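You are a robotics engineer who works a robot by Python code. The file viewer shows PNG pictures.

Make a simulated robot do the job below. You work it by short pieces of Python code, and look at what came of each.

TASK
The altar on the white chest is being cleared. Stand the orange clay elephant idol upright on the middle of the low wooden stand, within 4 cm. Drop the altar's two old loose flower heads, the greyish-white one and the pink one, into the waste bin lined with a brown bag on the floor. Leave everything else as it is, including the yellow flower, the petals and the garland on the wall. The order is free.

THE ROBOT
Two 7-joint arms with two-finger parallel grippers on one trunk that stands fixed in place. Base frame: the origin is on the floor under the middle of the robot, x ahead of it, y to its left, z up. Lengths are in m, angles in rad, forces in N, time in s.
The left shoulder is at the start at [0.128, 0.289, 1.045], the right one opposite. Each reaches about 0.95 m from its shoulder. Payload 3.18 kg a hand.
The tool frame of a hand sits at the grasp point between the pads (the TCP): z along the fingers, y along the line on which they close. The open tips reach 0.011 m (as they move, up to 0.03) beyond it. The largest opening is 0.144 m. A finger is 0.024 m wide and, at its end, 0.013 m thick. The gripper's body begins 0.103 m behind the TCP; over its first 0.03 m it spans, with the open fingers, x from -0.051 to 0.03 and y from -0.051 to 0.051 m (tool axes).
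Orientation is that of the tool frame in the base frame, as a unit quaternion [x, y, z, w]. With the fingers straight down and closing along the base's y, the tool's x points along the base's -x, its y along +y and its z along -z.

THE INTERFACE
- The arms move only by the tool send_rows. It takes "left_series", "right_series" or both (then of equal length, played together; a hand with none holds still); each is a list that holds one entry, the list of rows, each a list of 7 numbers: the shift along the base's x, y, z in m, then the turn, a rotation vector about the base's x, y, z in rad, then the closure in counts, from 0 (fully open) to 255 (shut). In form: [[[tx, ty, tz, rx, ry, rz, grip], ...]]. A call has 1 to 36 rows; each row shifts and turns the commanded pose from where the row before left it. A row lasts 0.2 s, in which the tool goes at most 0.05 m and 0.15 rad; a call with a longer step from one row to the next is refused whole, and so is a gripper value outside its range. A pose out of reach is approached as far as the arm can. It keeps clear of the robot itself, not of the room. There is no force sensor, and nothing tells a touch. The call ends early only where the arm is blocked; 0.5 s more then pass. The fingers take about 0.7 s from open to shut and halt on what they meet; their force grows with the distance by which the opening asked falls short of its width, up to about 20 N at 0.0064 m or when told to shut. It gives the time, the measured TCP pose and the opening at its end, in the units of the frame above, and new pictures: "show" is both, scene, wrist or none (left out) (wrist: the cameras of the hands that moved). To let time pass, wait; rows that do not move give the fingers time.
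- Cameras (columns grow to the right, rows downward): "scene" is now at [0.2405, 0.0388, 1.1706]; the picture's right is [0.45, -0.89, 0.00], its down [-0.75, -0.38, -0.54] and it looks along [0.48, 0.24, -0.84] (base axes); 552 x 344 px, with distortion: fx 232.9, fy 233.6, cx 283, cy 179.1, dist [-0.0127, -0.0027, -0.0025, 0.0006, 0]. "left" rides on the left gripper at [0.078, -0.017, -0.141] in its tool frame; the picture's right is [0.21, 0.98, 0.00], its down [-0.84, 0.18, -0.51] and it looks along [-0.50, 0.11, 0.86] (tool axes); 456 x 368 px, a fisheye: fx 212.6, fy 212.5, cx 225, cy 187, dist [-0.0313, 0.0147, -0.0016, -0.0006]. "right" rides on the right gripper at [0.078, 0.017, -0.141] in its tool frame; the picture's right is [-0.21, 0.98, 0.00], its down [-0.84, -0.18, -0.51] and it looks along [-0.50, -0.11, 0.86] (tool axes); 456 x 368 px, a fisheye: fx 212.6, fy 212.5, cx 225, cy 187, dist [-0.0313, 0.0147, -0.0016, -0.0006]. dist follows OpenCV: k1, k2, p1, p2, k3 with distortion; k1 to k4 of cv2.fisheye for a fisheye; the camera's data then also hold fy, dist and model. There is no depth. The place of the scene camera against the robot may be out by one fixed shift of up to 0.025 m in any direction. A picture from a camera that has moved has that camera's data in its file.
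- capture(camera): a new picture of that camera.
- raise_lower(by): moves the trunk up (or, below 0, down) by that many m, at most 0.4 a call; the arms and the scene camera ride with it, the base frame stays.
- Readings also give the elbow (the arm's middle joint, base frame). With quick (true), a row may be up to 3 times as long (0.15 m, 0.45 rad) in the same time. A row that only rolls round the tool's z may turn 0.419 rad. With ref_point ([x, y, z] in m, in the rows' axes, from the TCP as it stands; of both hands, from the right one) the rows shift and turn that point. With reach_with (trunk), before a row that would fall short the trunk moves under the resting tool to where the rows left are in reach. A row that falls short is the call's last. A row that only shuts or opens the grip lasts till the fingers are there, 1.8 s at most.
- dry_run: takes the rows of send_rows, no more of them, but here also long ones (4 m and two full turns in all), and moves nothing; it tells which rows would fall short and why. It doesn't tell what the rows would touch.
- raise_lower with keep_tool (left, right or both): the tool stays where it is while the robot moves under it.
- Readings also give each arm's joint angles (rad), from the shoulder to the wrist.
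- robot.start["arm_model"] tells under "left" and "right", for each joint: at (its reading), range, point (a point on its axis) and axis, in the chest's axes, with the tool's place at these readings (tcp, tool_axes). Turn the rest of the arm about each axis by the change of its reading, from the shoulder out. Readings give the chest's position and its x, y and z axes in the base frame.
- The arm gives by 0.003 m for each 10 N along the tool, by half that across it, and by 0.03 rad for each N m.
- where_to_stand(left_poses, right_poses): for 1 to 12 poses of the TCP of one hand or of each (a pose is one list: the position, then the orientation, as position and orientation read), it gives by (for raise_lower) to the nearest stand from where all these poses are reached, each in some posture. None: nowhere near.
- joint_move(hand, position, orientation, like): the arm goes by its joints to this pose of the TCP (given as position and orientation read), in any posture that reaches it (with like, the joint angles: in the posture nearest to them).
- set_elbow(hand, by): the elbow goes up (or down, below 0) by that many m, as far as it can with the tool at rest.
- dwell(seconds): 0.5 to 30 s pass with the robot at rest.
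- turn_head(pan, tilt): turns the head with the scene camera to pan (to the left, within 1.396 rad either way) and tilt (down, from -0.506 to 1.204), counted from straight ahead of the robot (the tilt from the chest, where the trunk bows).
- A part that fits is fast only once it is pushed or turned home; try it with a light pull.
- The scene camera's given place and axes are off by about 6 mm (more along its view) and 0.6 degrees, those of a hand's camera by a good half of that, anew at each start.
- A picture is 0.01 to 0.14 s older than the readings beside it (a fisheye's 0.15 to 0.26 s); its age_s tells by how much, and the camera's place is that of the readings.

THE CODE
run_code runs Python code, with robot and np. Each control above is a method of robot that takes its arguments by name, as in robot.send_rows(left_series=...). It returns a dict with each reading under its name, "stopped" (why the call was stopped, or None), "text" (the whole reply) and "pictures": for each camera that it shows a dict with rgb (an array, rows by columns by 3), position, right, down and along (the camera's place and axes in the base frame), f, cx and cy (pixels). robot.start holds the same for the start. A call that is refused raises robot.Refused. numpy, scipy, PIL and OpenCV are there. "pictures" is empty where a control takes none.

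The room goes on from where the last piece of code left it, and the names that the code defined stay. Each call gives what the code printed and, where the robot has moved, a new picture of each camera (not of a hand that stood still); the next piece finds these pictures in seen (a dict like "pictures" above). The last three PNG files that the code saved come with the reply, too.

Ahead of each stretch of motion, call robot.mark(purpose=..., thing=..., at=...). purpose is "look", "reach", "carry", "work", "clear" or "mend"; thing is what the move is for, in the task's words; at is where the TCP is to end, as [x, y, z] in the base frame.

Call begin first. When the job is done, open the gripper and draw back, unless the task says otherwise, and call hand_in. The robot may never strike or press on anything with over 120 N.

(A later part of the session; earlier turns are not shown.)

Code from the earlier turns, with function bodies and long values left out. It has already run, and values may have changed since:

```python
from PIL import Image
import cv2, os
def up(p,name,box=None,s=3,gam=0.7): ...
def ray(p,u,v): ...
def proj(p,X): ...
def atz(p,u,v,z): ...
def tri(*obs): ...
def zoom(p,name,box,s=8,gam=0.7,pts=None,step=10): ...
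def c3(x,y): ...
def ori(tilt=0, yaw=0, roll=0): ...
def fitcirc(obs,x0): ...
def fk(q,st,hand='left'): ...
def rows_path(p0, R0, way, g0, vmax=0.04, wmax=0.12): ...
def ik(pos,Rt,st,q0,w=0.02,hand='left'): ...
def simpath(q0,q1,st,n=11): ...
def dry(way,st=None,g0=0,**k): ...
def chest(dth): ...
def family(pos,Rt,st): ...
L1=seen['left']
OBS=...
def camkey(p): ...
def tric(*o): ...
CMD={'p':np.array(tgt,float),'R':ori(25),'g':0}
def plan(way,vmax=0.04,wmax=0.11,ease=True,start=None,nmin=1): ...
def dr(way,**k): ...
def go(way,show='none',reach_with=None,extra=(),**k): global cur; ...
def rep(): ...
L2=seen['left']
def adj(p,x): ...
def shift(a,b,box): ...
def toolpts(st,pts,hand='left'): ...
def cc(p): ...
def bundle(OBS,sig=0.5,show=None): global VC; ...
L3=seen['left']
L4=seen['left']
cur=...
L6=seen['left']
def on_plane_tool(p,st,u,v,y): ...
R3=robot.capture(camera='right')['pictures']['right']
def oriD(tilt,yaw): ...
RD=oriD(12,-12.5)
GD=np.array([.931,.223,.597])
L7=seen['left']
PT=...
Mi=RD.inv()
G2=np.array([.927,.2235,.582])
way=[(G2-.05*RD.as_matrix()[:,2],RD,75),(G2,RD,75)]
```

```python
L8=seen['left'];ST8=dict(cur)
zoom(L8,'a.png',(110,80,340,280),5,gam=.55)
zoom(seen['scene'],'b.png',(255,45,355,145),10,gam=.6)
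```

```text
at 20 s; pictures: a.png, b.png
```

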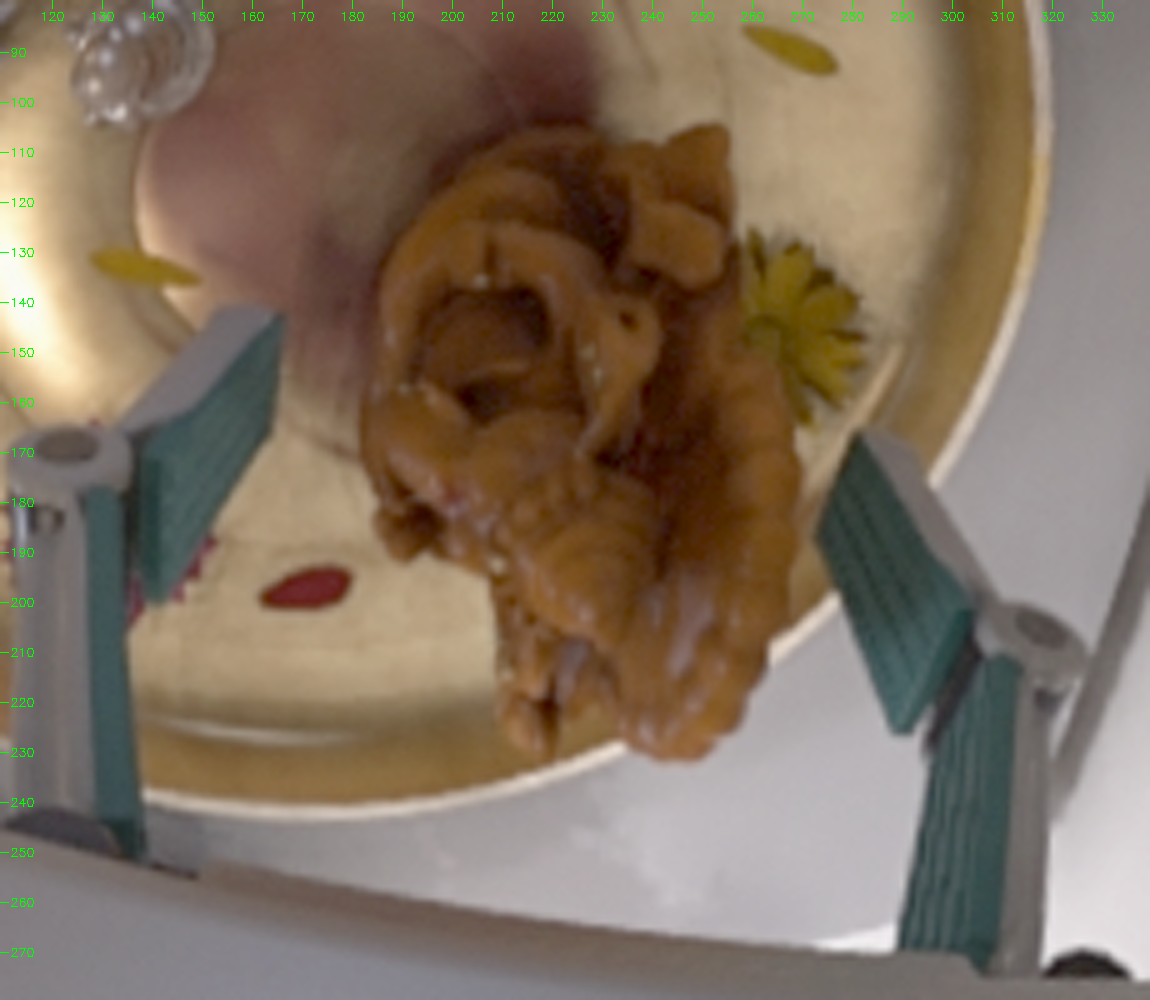

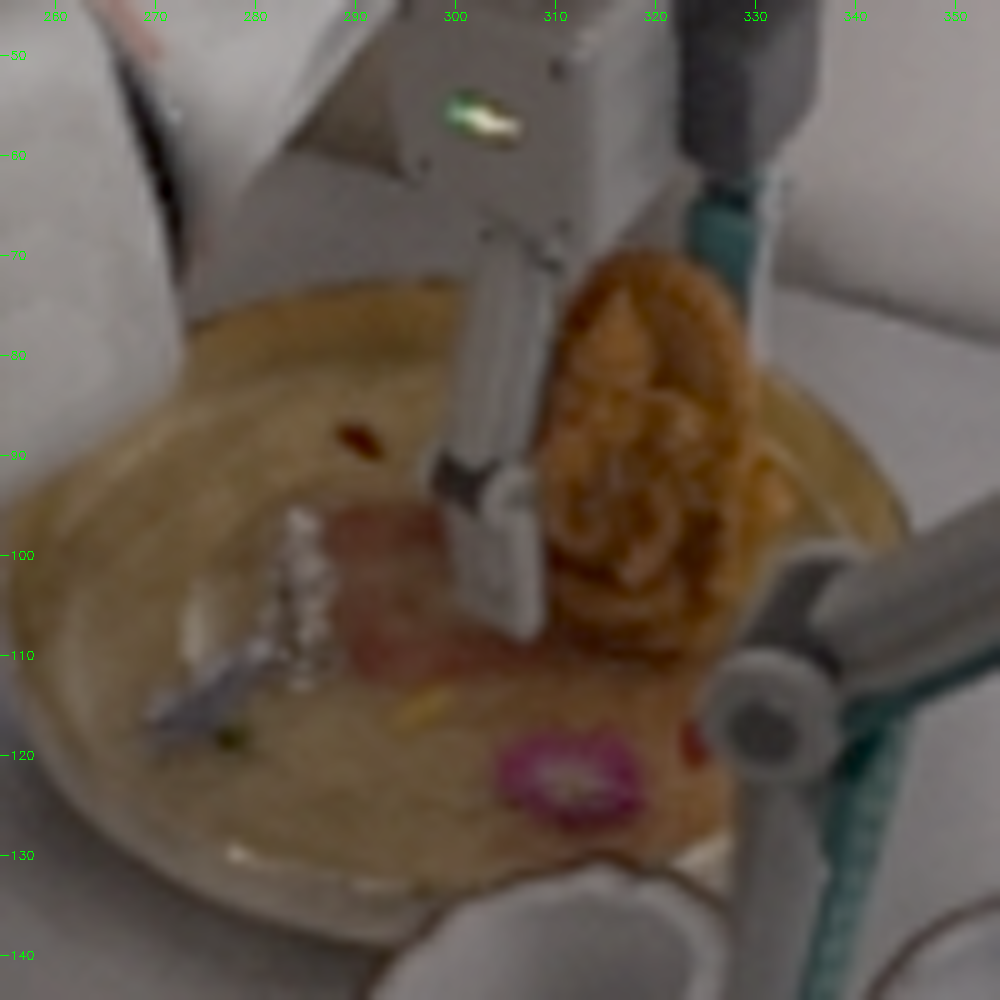

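```python
cur=robot.send_rows(left_series=[[[0,0,0,0,0,0,g] for g in (110,140,165,200,255)]])
CMD['g']=255;rep()
```

```text
stopped: None
time_s: 21.4
left_position: [0.9264, 0.2226, 0.583]
left_orientation: [0.774, 0.624, 0.066, 0.081]
left_grip_width: 0.0603
left_joint angles: [1.957, -0.108, 0.108, 0.517, 2.48, 1.785, 0.841]
left_elbow: [0.5367, 0.2536, 0.8197]
right_position: [0.5714, -0.0037, 0.7728]
left joints allow a turn about the tool's z of: [3.84, -2.269]
trunk travel left (down, up): [-0.027, 0.342]
chest position: [0.1778, 0.0001, 0.9475]
err [-0.0006 -0.0009  0.001 ] [ 0.001 -0.     0.005]
at 21 s; pictures: scene, left
```

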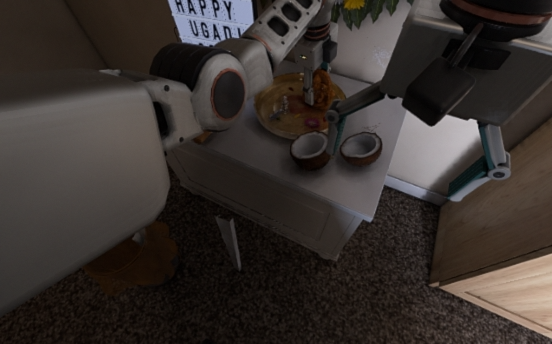

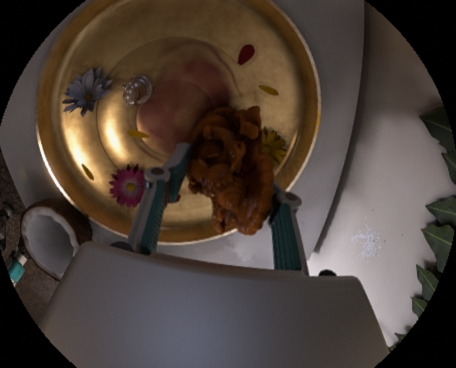

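```python
L9=seen['left'];ST9=dict(cur)
zoom(L9,'a.png',(110,80,340,280),5,gam=.55)
zoom(seen['scene'],'b.png',(255,45,355,145),10,gam=.6)
```

```text
at 21 s; pictures: a.png, b.png
```

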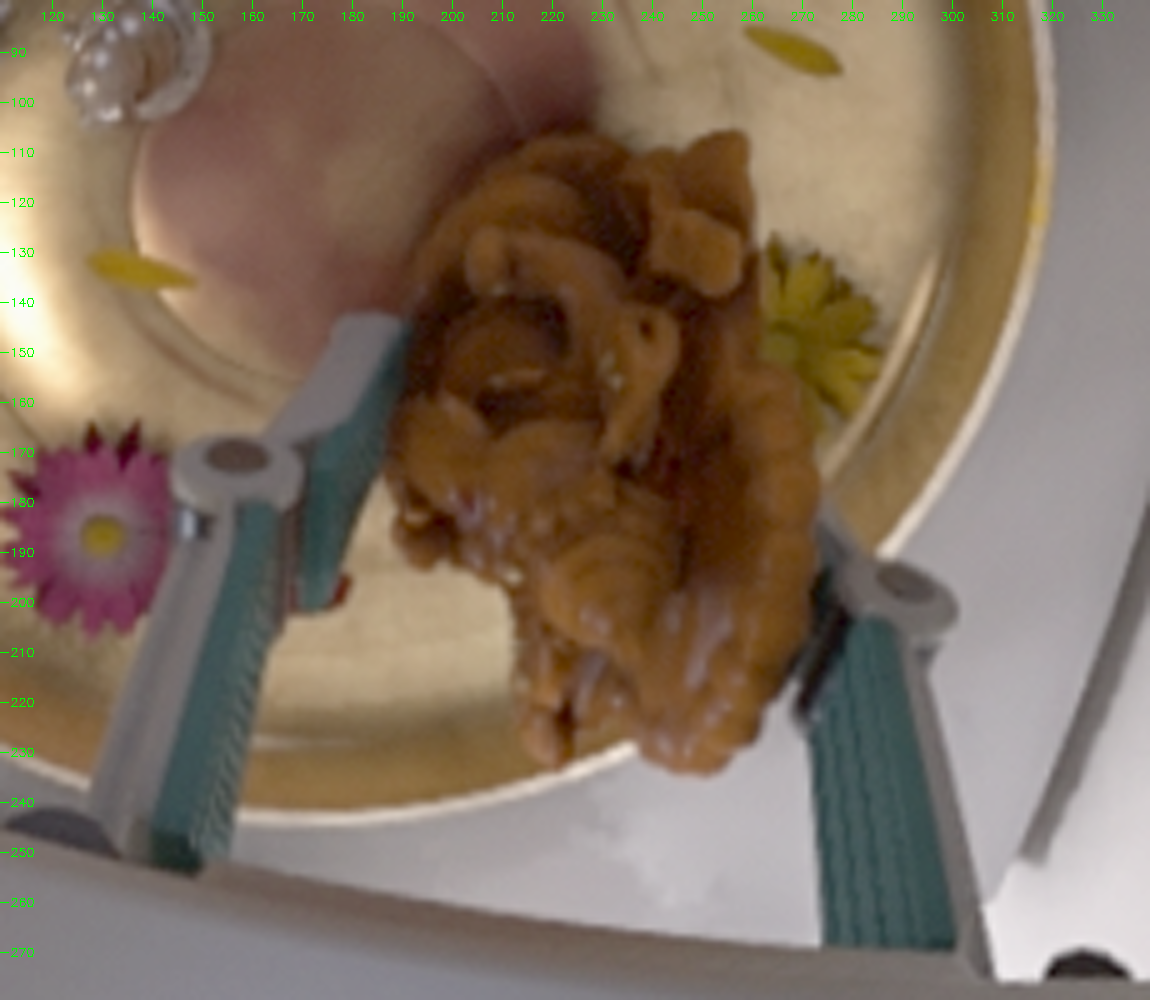

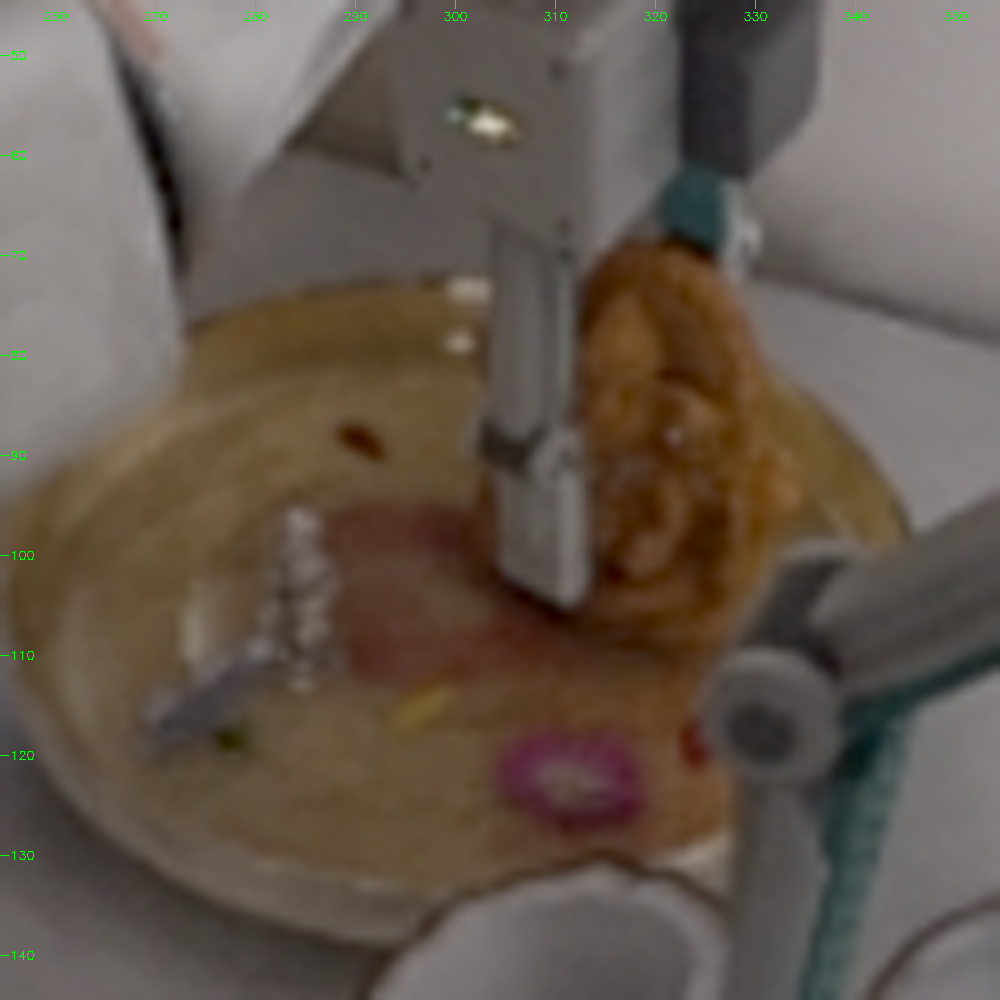

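```python
robot.mark(purpose='carry',thing='orange clay elephant idol',at=[.709,.537,.60])
go([(G2+[-.003,0,.02],RD,255)],vmax=.007)
```

```text
stopped: None
time_s: 22.6
left_position: [0.925, 0.2234, 0.6044]
left_orientation: [0.774, 0.624, 0.067, 0.082]
left_grip_width: 0.0603
left_joint angles: [1.944, -0.108, 0.087, 0.6, 2.45, 1.881, 0.799]
left_elbow: [0.5348, 0.2516, 0.8197]
right_position: [0.5716, -0.0037, 0.7726]
left joints allow a turn about the tool's z of: [3.84, -2.269]
trunk travel left (down, up): [-0.027, 0.342]
chest position: [0.1781, 0.0002, 0.9475]
err [ 0.001  -0.0001  0.0024] [ 0.001 -0.003  0.005]
at 23 s; pictures: scene, left
```

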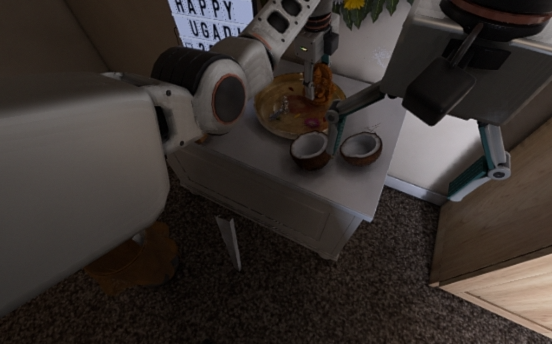

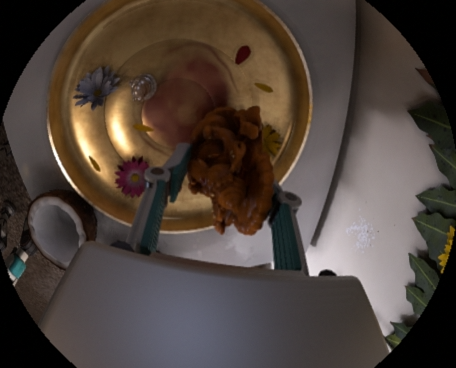

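```python
L10=seen['left'];ST10=dict(cur)
zoom(L10,'a.png',(110,80,340,280),5,gam=.55)
zoom(seen['scene'],'b.png',(255,45,355,145),10,gam=.6)
print(shift(L9,L10,(195,110,268,230)))
```

```text
((0.3956133733080378, -0.002400101122489673), 0.770747858789232)
at 23 s; pictures: a.png, b.png
```

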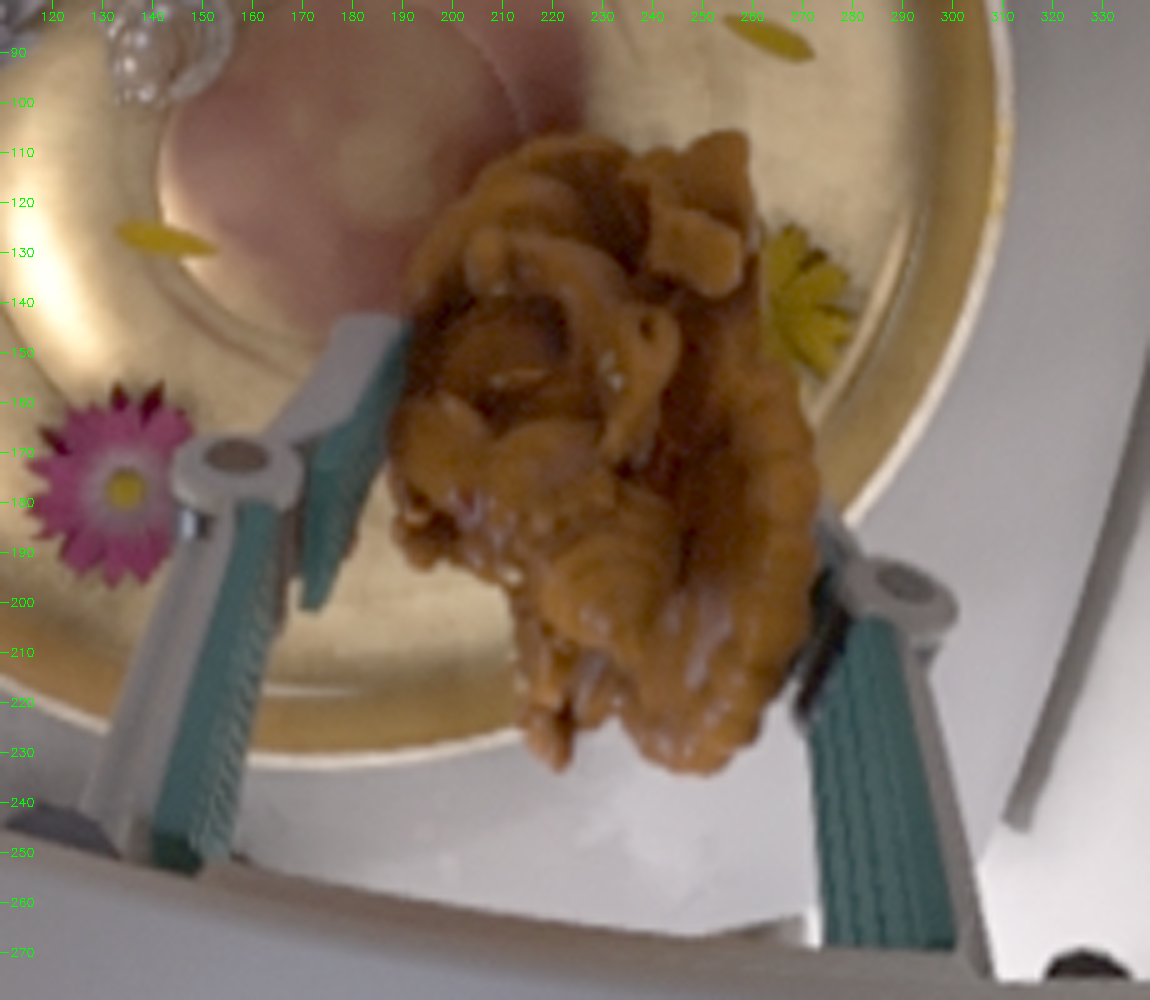

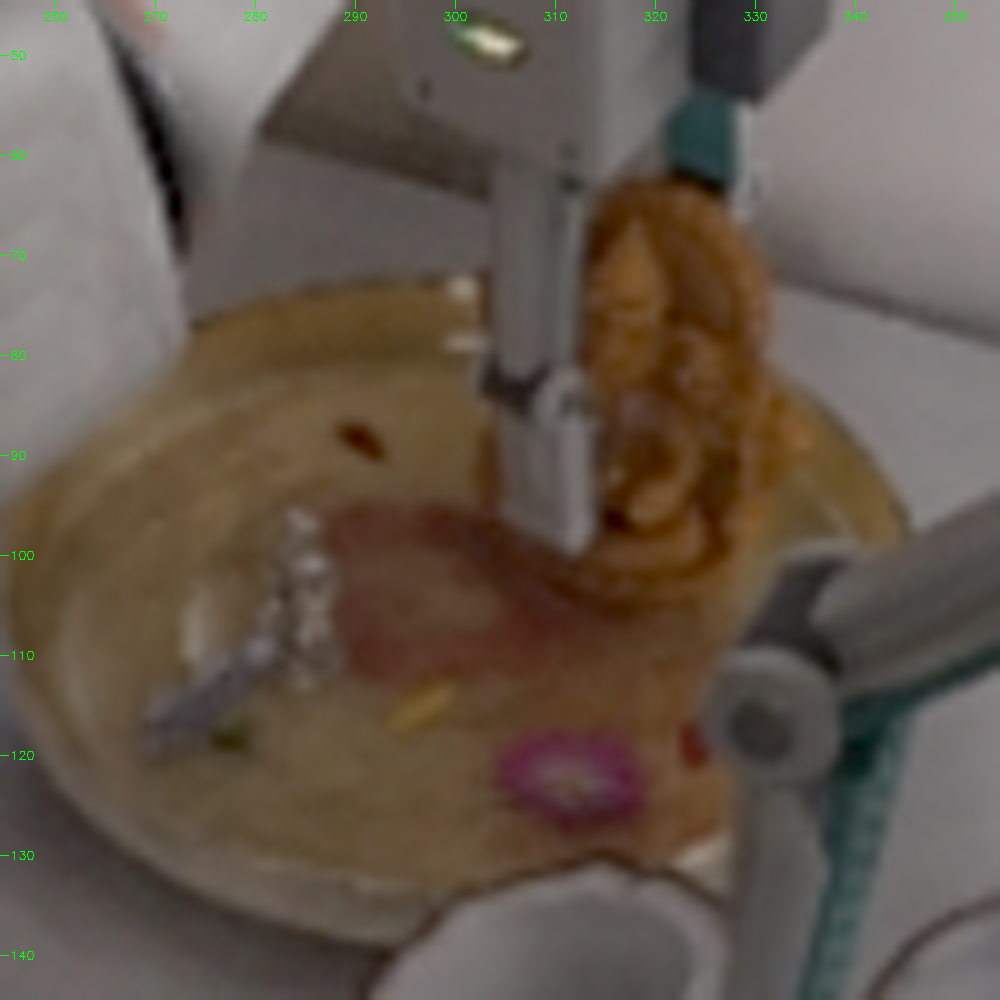

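```python
SC=np.mean([PT[k] for k in('sFR','sBR','sBL','sFL')],0);print(SC)
RS=oriD(12,0)
TP=np.array([SC[0]-.008,SC[1],.582+(SC[2]-.5205)]);print(TP)
way=[([.912,.228,.655],RD,255),([.86,.29,.68],oriD(12,-10),255),([.745,.48,.67],oriD(12,-2),255),(TP+[0,0,.025],RS,255)]
d=dr(way+[(TP,RS,255)],vmax=.033);print(d)
if 'every row' in d[1]:
    robot.mark(purpose='carry',thing='orange clay elephant idol',at=[float(x) for x in TP])
    go(way,vmax=.033)
```

```text
[0.70907105 0.53772544 0.5395529 ]
[0.70107105 0.53772544 0.6010529 ]
(17, 'every row is in reach')
stopped: None
time_s: 26.3
left_position: [0.7023, 0.5382, 0.6274]
left_orientation: [0.703, 0.703, 0.074, 0.074]
left_grip_width: 0.0603
left_joint angles: [1.311, 0.574, 0.152, 1.648, 2.484, 2.756, 0.274]
left_elbow: [0.3706, 0.4916, 0.6854]
right_position: [0.5715, -0.0037, 0.7726]
left joints allow a turn about the tool's z of: [3.491, -2.793]
trunk travel left (down, up): [-0.027, 0.342]
chest position: [0.178, 0.0007, 0.9461]
err [0.0012 0.0005 0.0013] [ 0. -0. -0.]
at 26 s; pictures: scene, left
```

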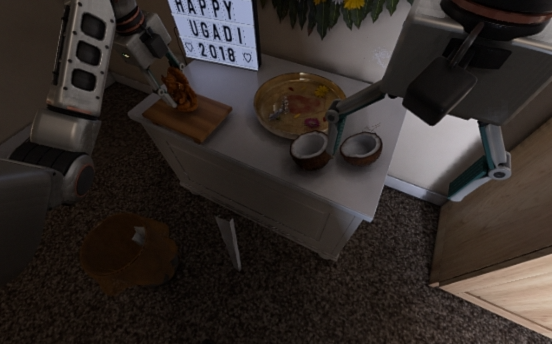

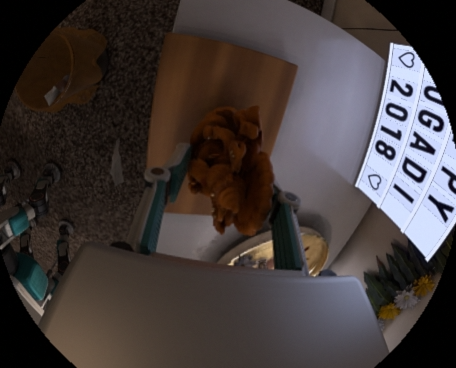

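```python
L11=seen['left'];S11=seen['scene'];ST11=dict(cur)
print(shift(L9,L11,(195,110,268,230)))
cn=np.array([PT[k] for k in('sFR','sBR','sBL','sFL')])
print(proj(cc(L11),cn).round(1),proj(cc(S11),cn).round(1))
zoom(cc(L11),'a.png',(140,15,315,235),5,gam=.55,pts=cn)
zoom(cc(S11),'b.png',(125,55,245,150),10,gam=.55,pts=cn)
zoom(cc(S11),'c.png',(245,60,355,145),10,gam=.6)
```

```text
((0.2309171870731319, 0.2502410731902813), 0.4353636648390028)
[[147.2 209.7]
 [249.7 217.1]
 [298.6  67. ]
 [168.4  33.7]] [[200.5 140.9]
 [231.1 106.6]
 [175.3  85.9]
 [141.3 114.4]]
at 26 s; pictures: a.png, b.png, c.png
```

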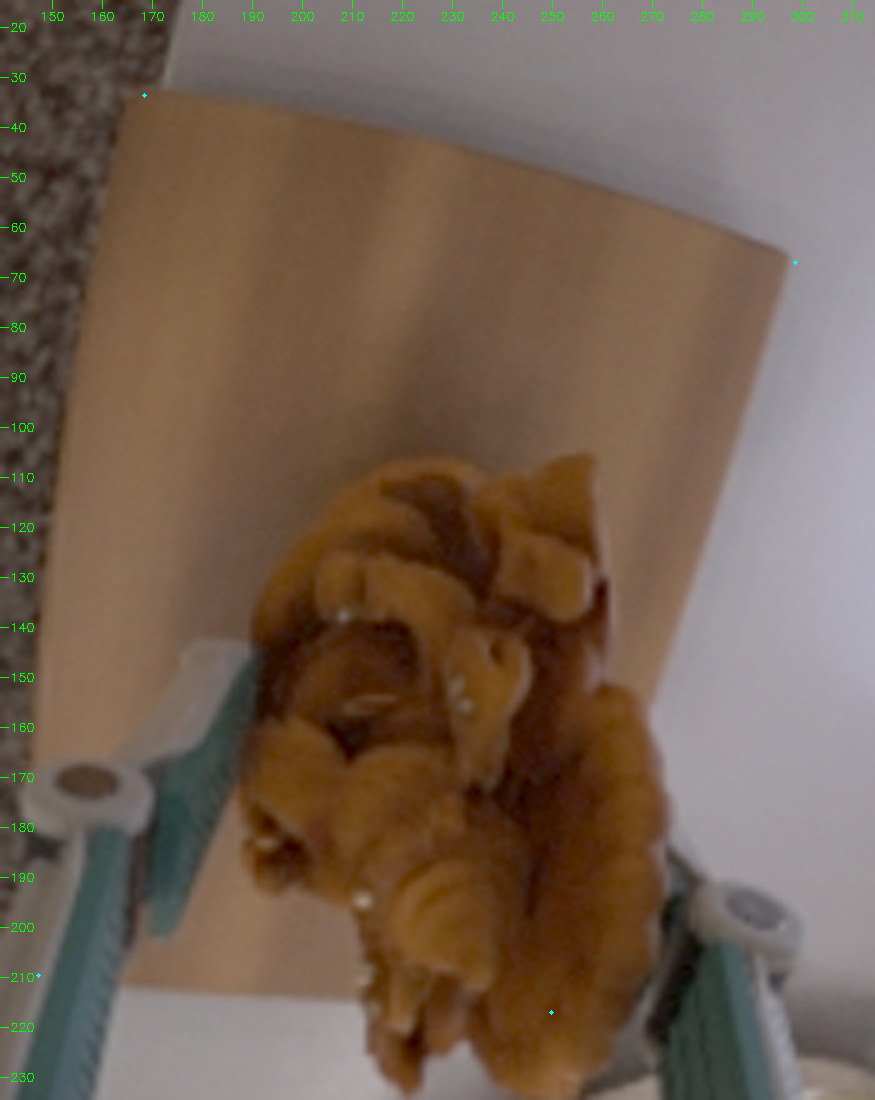

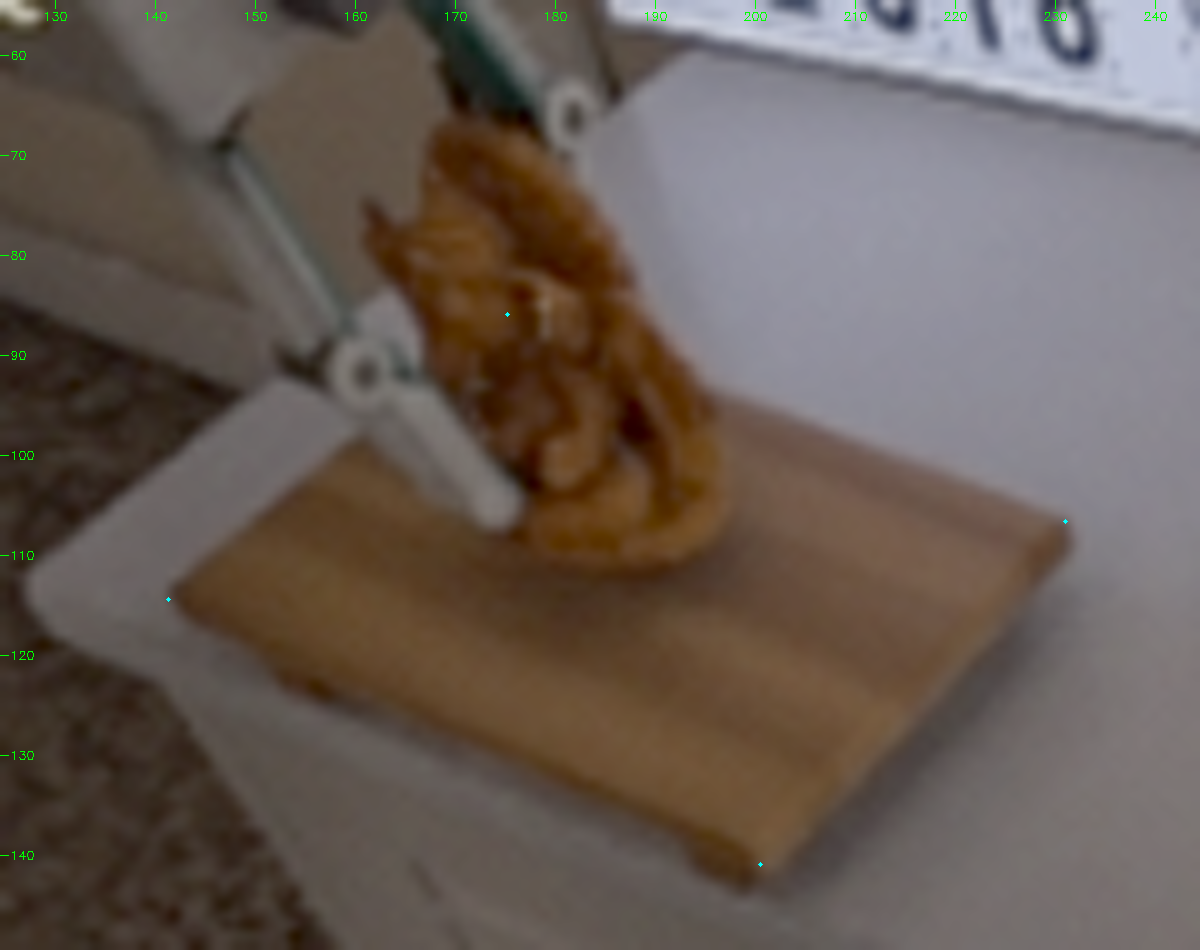

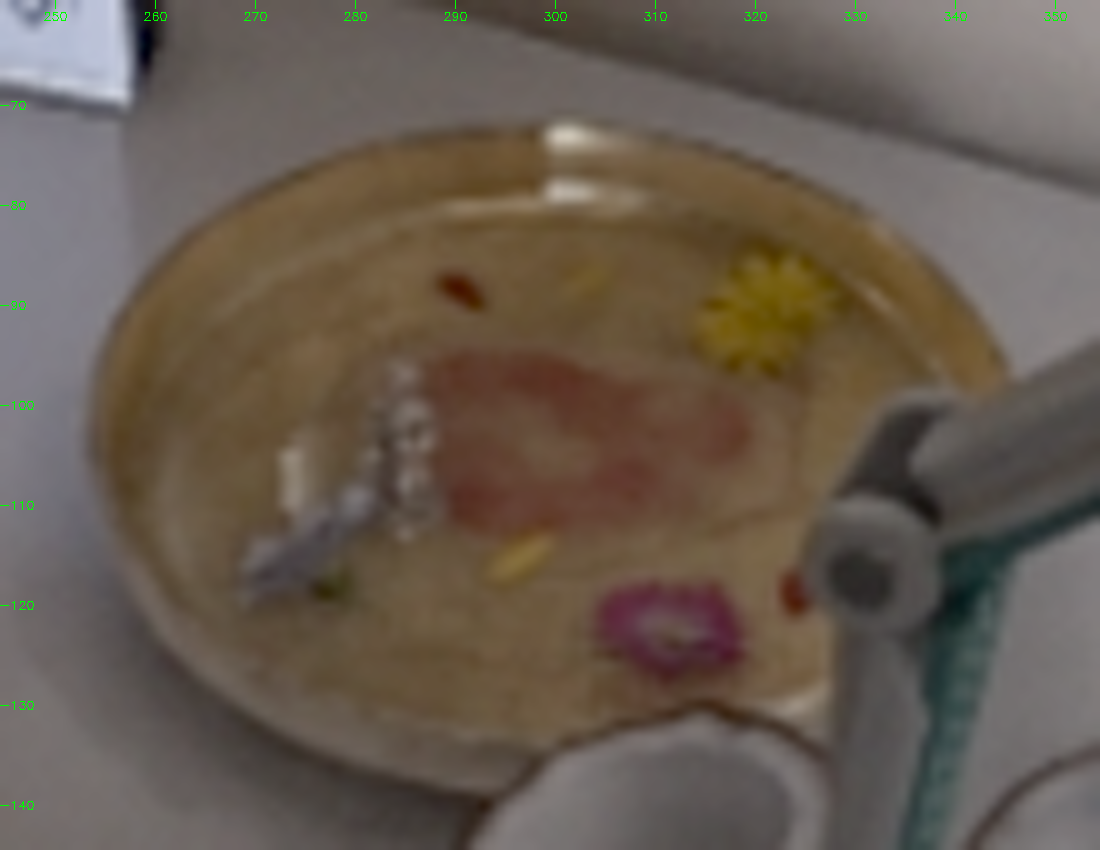

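```python
OBS['sBL']+=[(L11,297.8,65.5),(S11,175.3,85.9)][:1];OBS['sFL']+=[(L11,165.3,32.5),(S11,141.5,114)];OBS['sBR']+=[(S11,231.3,106.5)];OBS['sFR']+=[(S11,200.7,140.7)]
OBS['redR']+=[(L8,170.7,197)];OBS['yel']+=[(L8,138.5,133),(L10,143,127.5)];OBS['pink']+=[(L9,129.7,186.7),(L10,134.5,177.3)]
CAL,PT=bundle(OBS,show=['redR','yel','yel2','redL','pink','stem','sFR','sBR','sBL','sFL'])
SC=np.mean([PT[k] for k in('sFR','sBR','sBL','sFL')],0);zf=np.mean([PT[k][2] for k in('redR','redL','yel','yel2')])-.001
TP=np.array([SC[0]-.008,SC[1],.583+(SC[2]-zf)-.0025]);print(SC,zf,TP)
if abs(TP[2]-.6)<.005:
    go([(TP,RS,255)],vmax=.008)
```

```text
sFR [0.633  0.4306 0.5383] sd [0.0012 0.0012 0.0026]
sBR [0.7804 0.4299 0.5417] sd [0.0014 0.0012 0.0025]
sBL [0.7824 0.6463 0.5417] sd [0.0014 0.0013 0.0026]
sFL [0.6346 0.6473 0.5421] sd [0.0011 0.0012 0.0026]
pink [0.8368 0.1939 0.532 ] sd [0.0008 0.0006 0.0019]
redR [0.8778 0.1686 0.5236] sd [0.0008 0.0006 0.002 ]
redL [0.9604 0.3195 0.5225] sd [0.0028 0.0013 0.003 ]
yel [0.8552 0.2477 0.5234] sd [0.0007 0.0006 0.0019]
yel2 [0.789  0.215  0.5223] sd [0.0009 0.0006 0.0023]
stem [0.8137 0.2894 0.5267] sd [0.001  0.0008 0.0023]
{'S': array([ 0.0003,  0.0004,  0.0078,  0.0035, -0.0018,  0.0019,  0.0061,
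        0.0004, -0.0195]), 'L': array([ 0.002 ,  0.0033, -0.0014, -0.0028,  0.0015, -0.0056]), 'R': array([ 0.0002,  0.0048,  0.0021,  0.0028, -0.0017, -0.004 ])} tip [-0.0002  0.0004 -0.0019] rms px 0.49
[0.7076005  0.5385127  0.54096148] 0.5219652413817699 [0.6996005  0.5385127  0.59949624]
stopped: None
time_s: 27.8
left_position: [0.7004, 0.5376, 0.6052]
left_orientation: [0.703, 0.703, 0.073, 0.071]
left_grip_width: 0.0603
left_joint angles: [1.285, 0.517, 0.199, 1.628, 2.466, 2.688, 0.274]
left_elbow: [0.3669, 0.4745, 0.6704]
right_position: [0.571, -0.004, 0.7725]
left joints allow a turn about the tool's z of: [3.491, -2.967]
trunk travel left (down, up): [-0.027, 0.342]
chest position: [0.1783, -0.0008, 0.9474]
err [ 0.0008 -0.0009  0.0057] [0.003 0.005 0.   ]
at 28 s; pictures: scene, left
```

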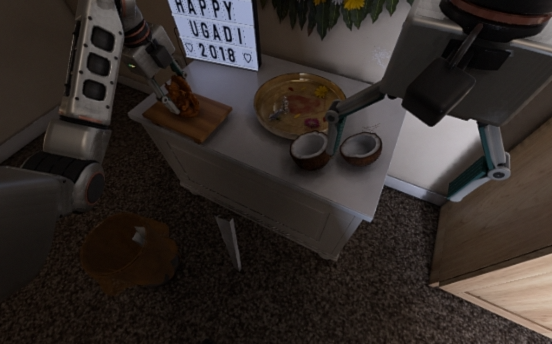

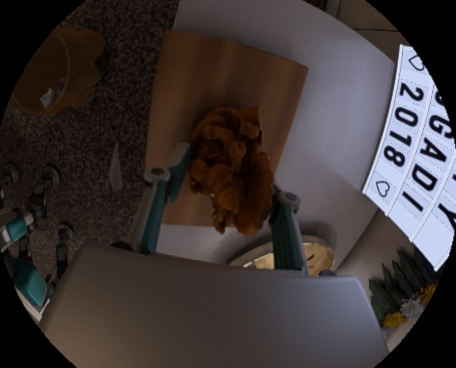

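```python
L12=seen['left'];S12=seen['scene']
print(shift(L11,L12,(195,110,268,230)))
zoom(L12,'a.png',(140,15,315,235),5,gam=.55)
zoom(S12,'b.png',(125,55,245,150),10,gam=.55)
```

```text
((0.5808218508888601, 0.051884261168275714), 0.8185031780666775)
at 28 s; pictures: a.png, b.png
```

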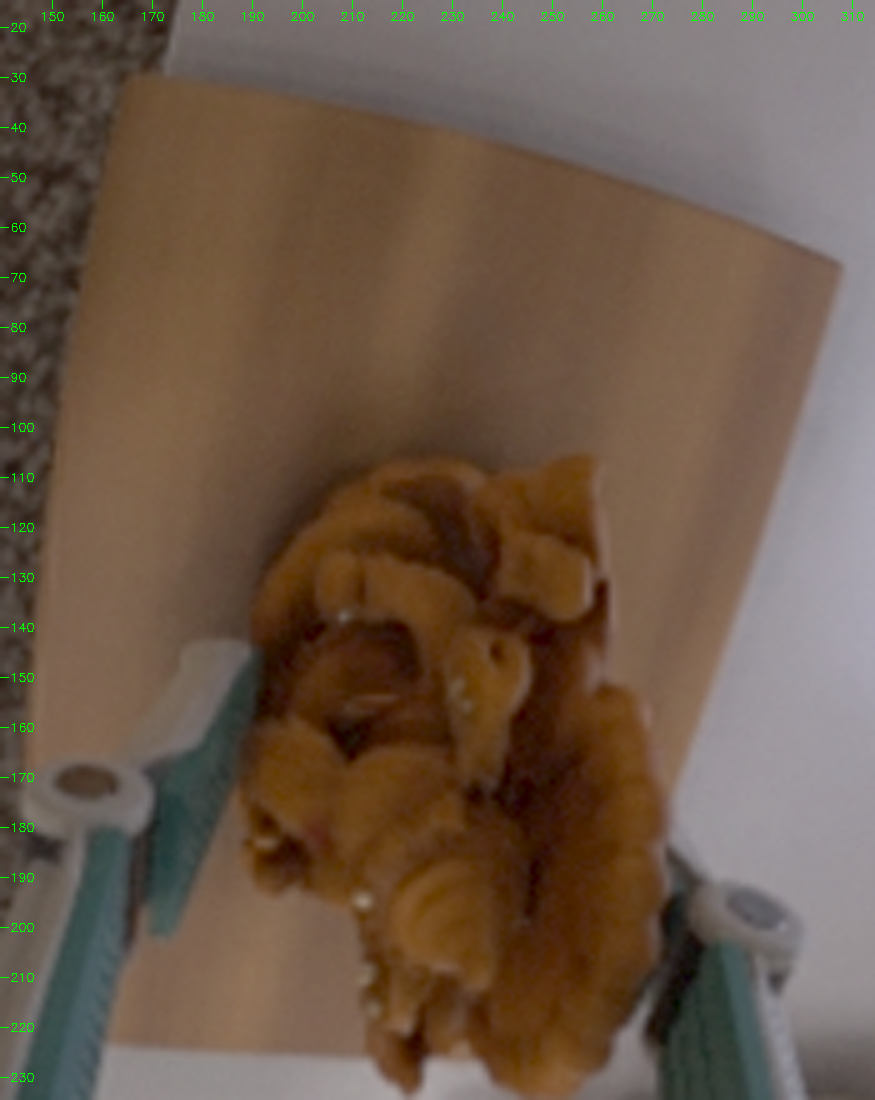

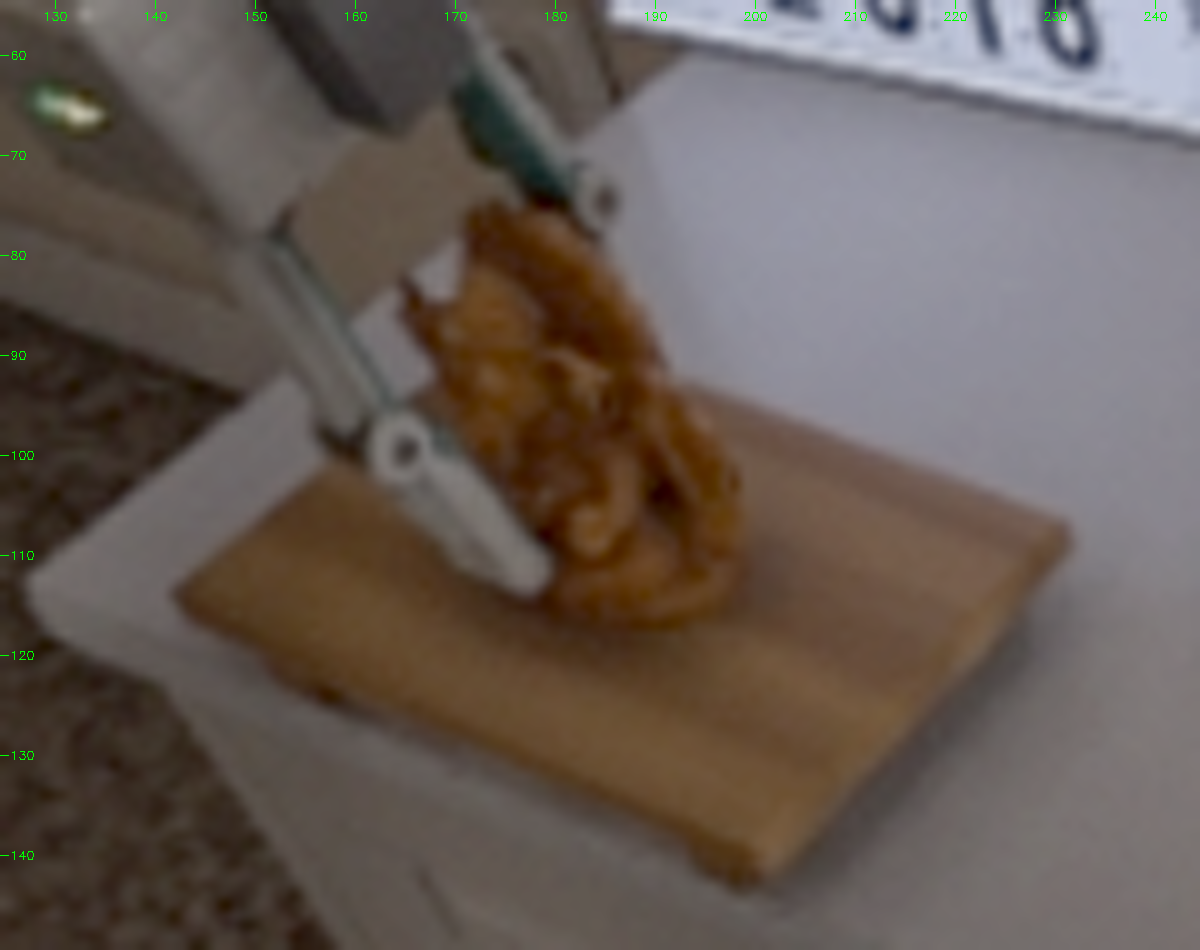

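```python
def crop(p,X,rad,size=330):
    c=cc(p);u,v=proj(c,X)[0];d=np.linalg.norm(np.array(X)-c['position']);h=rad/d*p['f']
    s=size/(2*h);M=np.array([[s,0,size/2-s*u],[0,s,size/2-s*v]])
    return cv2.warpAffine(p['rgb'],M,(size,size),flags=cv2.INTER_CUBIC),M
def sheet(views,X,rad,name,pts=None,gam=.65):
    ims=[]
    for p in views:
        im,M=crop(p,X,rad,400);im=(255*(im/255.)**gam).astype(np.uint8)
        if pts is not None:
            for u,v in proj(cc(p),pts): cv2.circle(im,tuple(int(round(a)) for a in M@[u,v,1]),2,(0,255,0),-1)
        ims.append(im)
    while len(ims)%3: ims.append(0*ims[0])
    Image.fromarray(np.vstack([np.hstack(ims[i:i+3]) for i in range(0,len(ims),3)])).save(name)
sheet([L2,L3,L4,L7,L8,S11],[.815,.303,.535],.05,'a.png')
sheet([L2,L3,L4,L9,L10,S11],[.837,.194,.53],.05,'b.png')
zoom(L8,'c.png',(55,55,165,125),10)
```

```text
at 28 s; pictures: a.png, b.png, c.png
```

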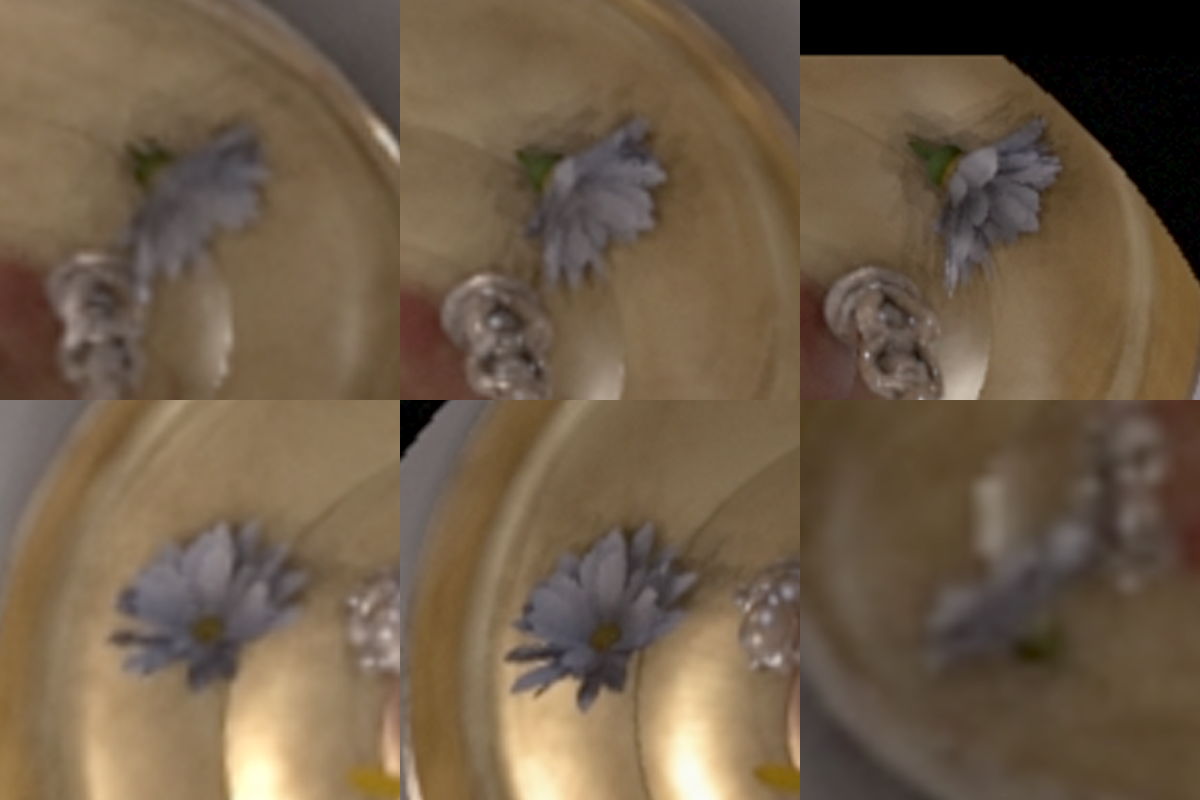

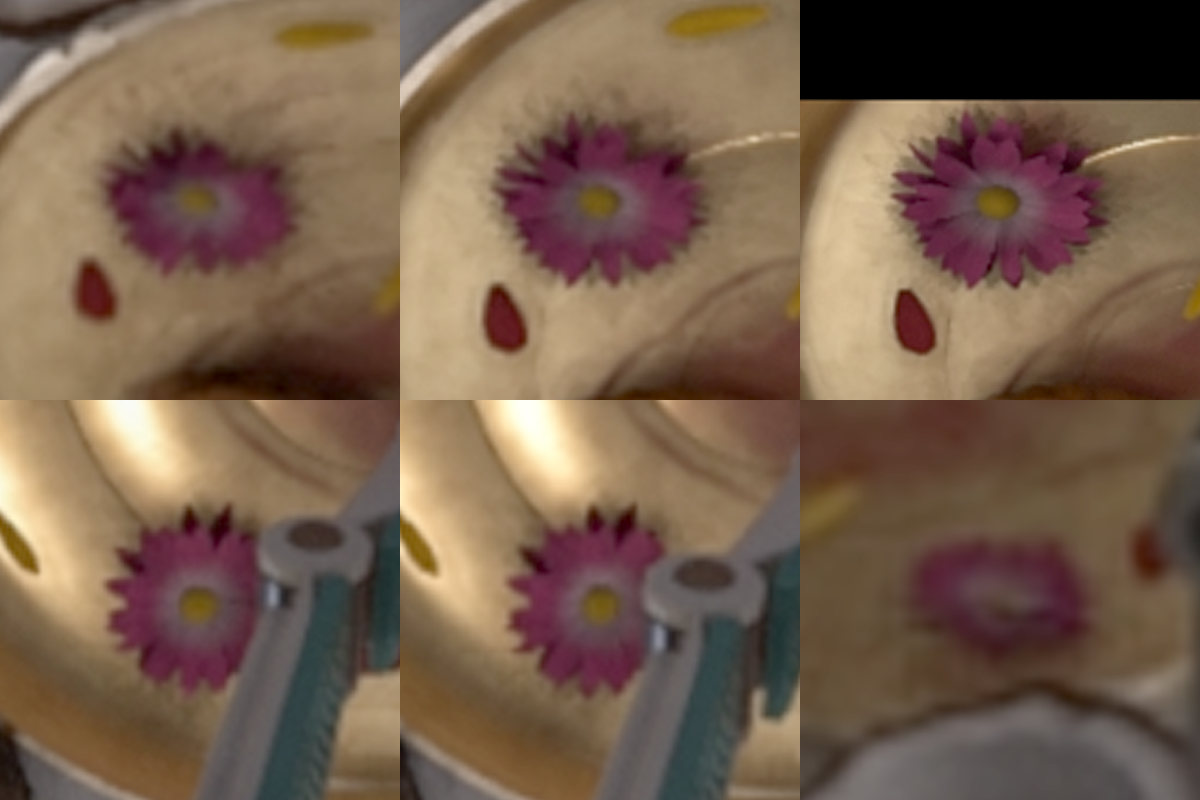

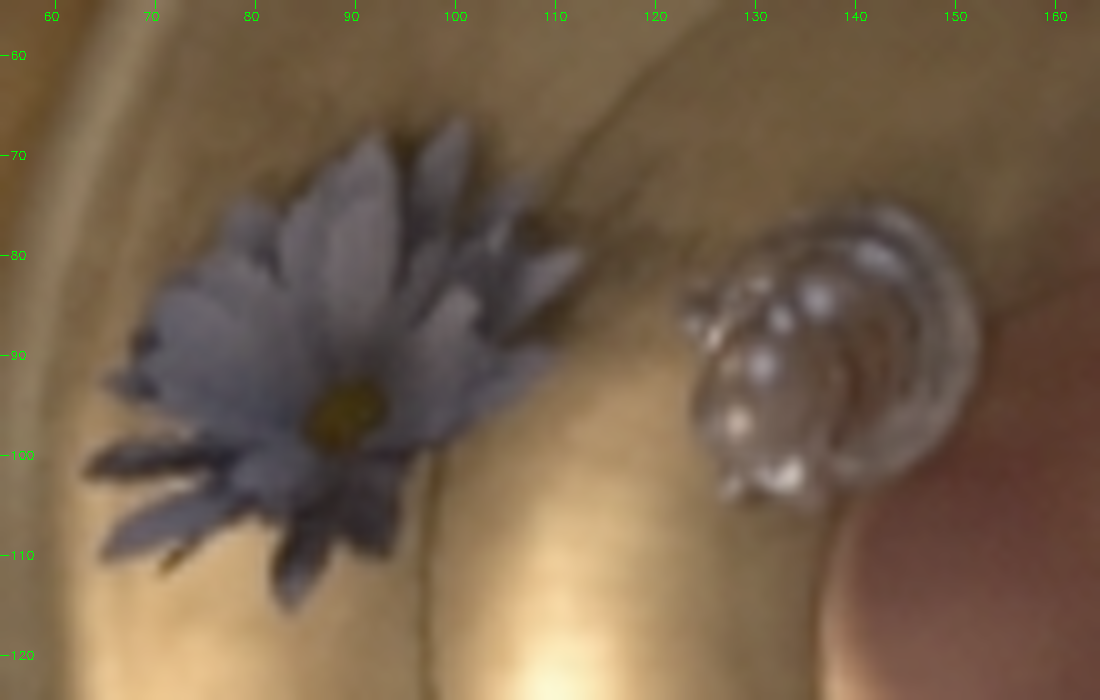

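```python
def carve(views,X,rad,maskf,zr,dil=1):
    g=np.mgrid[-rad:rad:.001,-rad:rad:.001,zr[0]:zr[1]:.001].reshape(3,-1).T+[X[0],X[1],0]
    cnt=np.zeros(len(g));ms=[]
    for p in views:
        im,M=crop(p,X,.05,200);m=maskf(im.astype(float)).astype(np.uint8)
        m=cv2.morphologyEx(m,cv2.MORPH_CLOSE,np.ones((7,7),np.uint8));m=cv2.dilate(m,np.ones((2*dil+1,)*2,np.uint8));ms.append(m*255)
        uv=np.clip(np.round(np.c_[proj(cc(p),g),np.ones(len(g))]@M.T).astype(int),0,199)
        cnt+=m[uv[:,1],uv[:,0]]
    return g[cnt==len(views)],np.hstack(ms)
gm=lambda im:((im[...,2]/(im[...,0]+1))>.8)|((im[...,1]/(im[...,0]+1))>.93)|((im[...,1]/(im[...,0]+1)>.78)&(im[...,2]/(im[...,0]+1)<.3))
pm=lambda im:((im[...,2]/(im[...,1]+1))>.95)
GV,m1=carve([L2,L3,L4,L7,L8,L10],[.815,.303,.535],.04,gm,(.518,.57))
GV=GV[GV[:,0]<.846]
PV,m2=carve([L1,L2,L3,L4,S11,R3],[.837,.194,.53],.04,pm,(.518,.57))
Image.fromarray(np.vstack([m1,m2])).save('a.png')
import matplotlib;matplotlib.use('Agg');import matplotlib.pyplot as plt
fig,ax=plt.subplots(2,3,figsize=(15,10))
for r_,V in enumerate((GV,PV)):
    V=V[np.argsort(V[:,2])]
    ax[r_,0].scatter(V[:,0],V[:,1],c=V[:,2],s=12);ax[r_,1].scatter(V[:,0],V[:,2],s=5);ax[r_,2].scatter(V[:,1],V[:,2],s=5)
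    for a in ax[r_]: a.set_aspect('equal');a.grid()
plt.savefig('b.png',dpi=80)
print('disc',tric((L7,125,83),(L8,89,96)),'stemtip',tric((L4,333,28.5),(L3,298,43),(L2,268,92.5)))
print('silver base',[atz(cc(L8),u,v,.524).round(3) for u,v in[(142,75),(152.5,88),(142,102)]],[atz(cc(L4),u,v,.524).round(3) for u,v in[(305,84),(320,70),(336,78)]])
```

```text
Traceback (most recent call last):
  File "code47", line 17, in <module>
    import matplotlib;matplotlib.use('Agg');import matplotlib.pyplot as plt
    ^^^^^^^^^^^^^^^^^
ModuleNotFoundError: No module named 'matplotlib'
at 28 s; pictures: a.png
```

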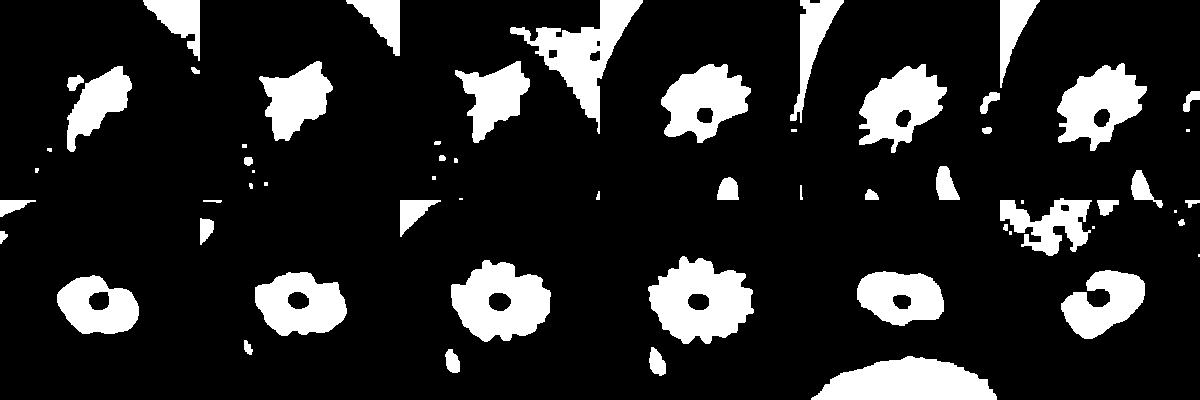

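```python
from scipy.ndimage import binary_fill_holes
gm2=lambda im:binary_fill_holes(cv2.morphologyEx(gm(im).astype(np.uint8),cv2.MORPH_CLOSE,np.ones((9,9),np.uint8)))
pm2=lambda im:binary_fill_holes(cv2.morphologyEx(pm(im).astype(np.uint8),cv2.MORPH_CLOSE,np.ones((9,9),np.uint8)))
GV,m1=carve([L2,L3,L4,L7,L8,L10],[.815,.303,.535],.04,gm2,(.518,.57),dil=2);GV=GV[GV[:,0]<.846]
PV,m2=carve([L1,L2,L3,L4,S11,R3],[.837,.194,.53],.04,pm2,(.518,.57),dil=2)
def plot(V,c,i,j):
    im=np.full((480,480,3),255,np.uint8);s=5000;k=3-i-j
    for t in np.arange(-5,6):
        a=round(c[i],2)+t*.01;x=int(240+(a-c[i])*s);cv2.line(im,(x,0),(x,480),(220,220,220));cv2.putText(im,'%.2f'%a,(x-14,470),0,.35,(0,0,0))
        a=round(c[j],2)+t*.01;y=int(240-(a-c[j])*s);cv2.line(im,(0,y),(480,y),(220,220,220));cv2.putText(im,'%.2f'%a,(2,y),0,.35,(0,0,0))
    V=V[np.argsort(V[:,k])];w=(V[:,k]-V[:,k].min())/np.ptp(V[:,k])
    for v,a in zip(V,w): cv2.circle(im,(int(240+(v[i]-c[i])*s),int(240-(v[j]-c[j])*s)),2,(int(255*a),60,int(255*(1-a))),-1)
    return im
Image.fromarray(np.vstack([np.hstack([plot(V,V.mean(0),i,j) for i,j in((0,1),(0,2),(1,2))]) for V in(GV,PV)])).save('b.png')
print('disc',tric((L7,125,83),(L8,89,96)),'stemtip',tric((L4,333,28.5),(L3,298,43),(L2,268,92.5)))
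print('silver base',[atz(cc(L8),u,v,.524).round(3) for u,v in[(142,75),(152.5,88),(142,102)]],[atz(cc(L4),u,v,.524).round(3) for u,v in[(305,84),(320,70),(336,78)]])
print(GV.mean(0),PV.mean(0))
```

```text
disc (array([0.8174, 0.2952, 0.5406]), [0.0007, 0.0007]) stemtip (array([0.8123, 0.2826, 0.5259]), [0.0014, 0.0006, 0.0014])
silver base [array([0.865, 0.303, 0.524]), array([0.873, 0.29 , 0.524]), array([0.862, 0.278, 0.524])] [array([0.863, 0.277, 0.524]), array([0.848, 0.284, 0.524]), array([0.85 , 0.299, 0.524])]
[0.81556028 0.30084203 0.5358763 ] [0.83582678 0.19395387 0.53636666]
at 28 s; pictures: b.png
```

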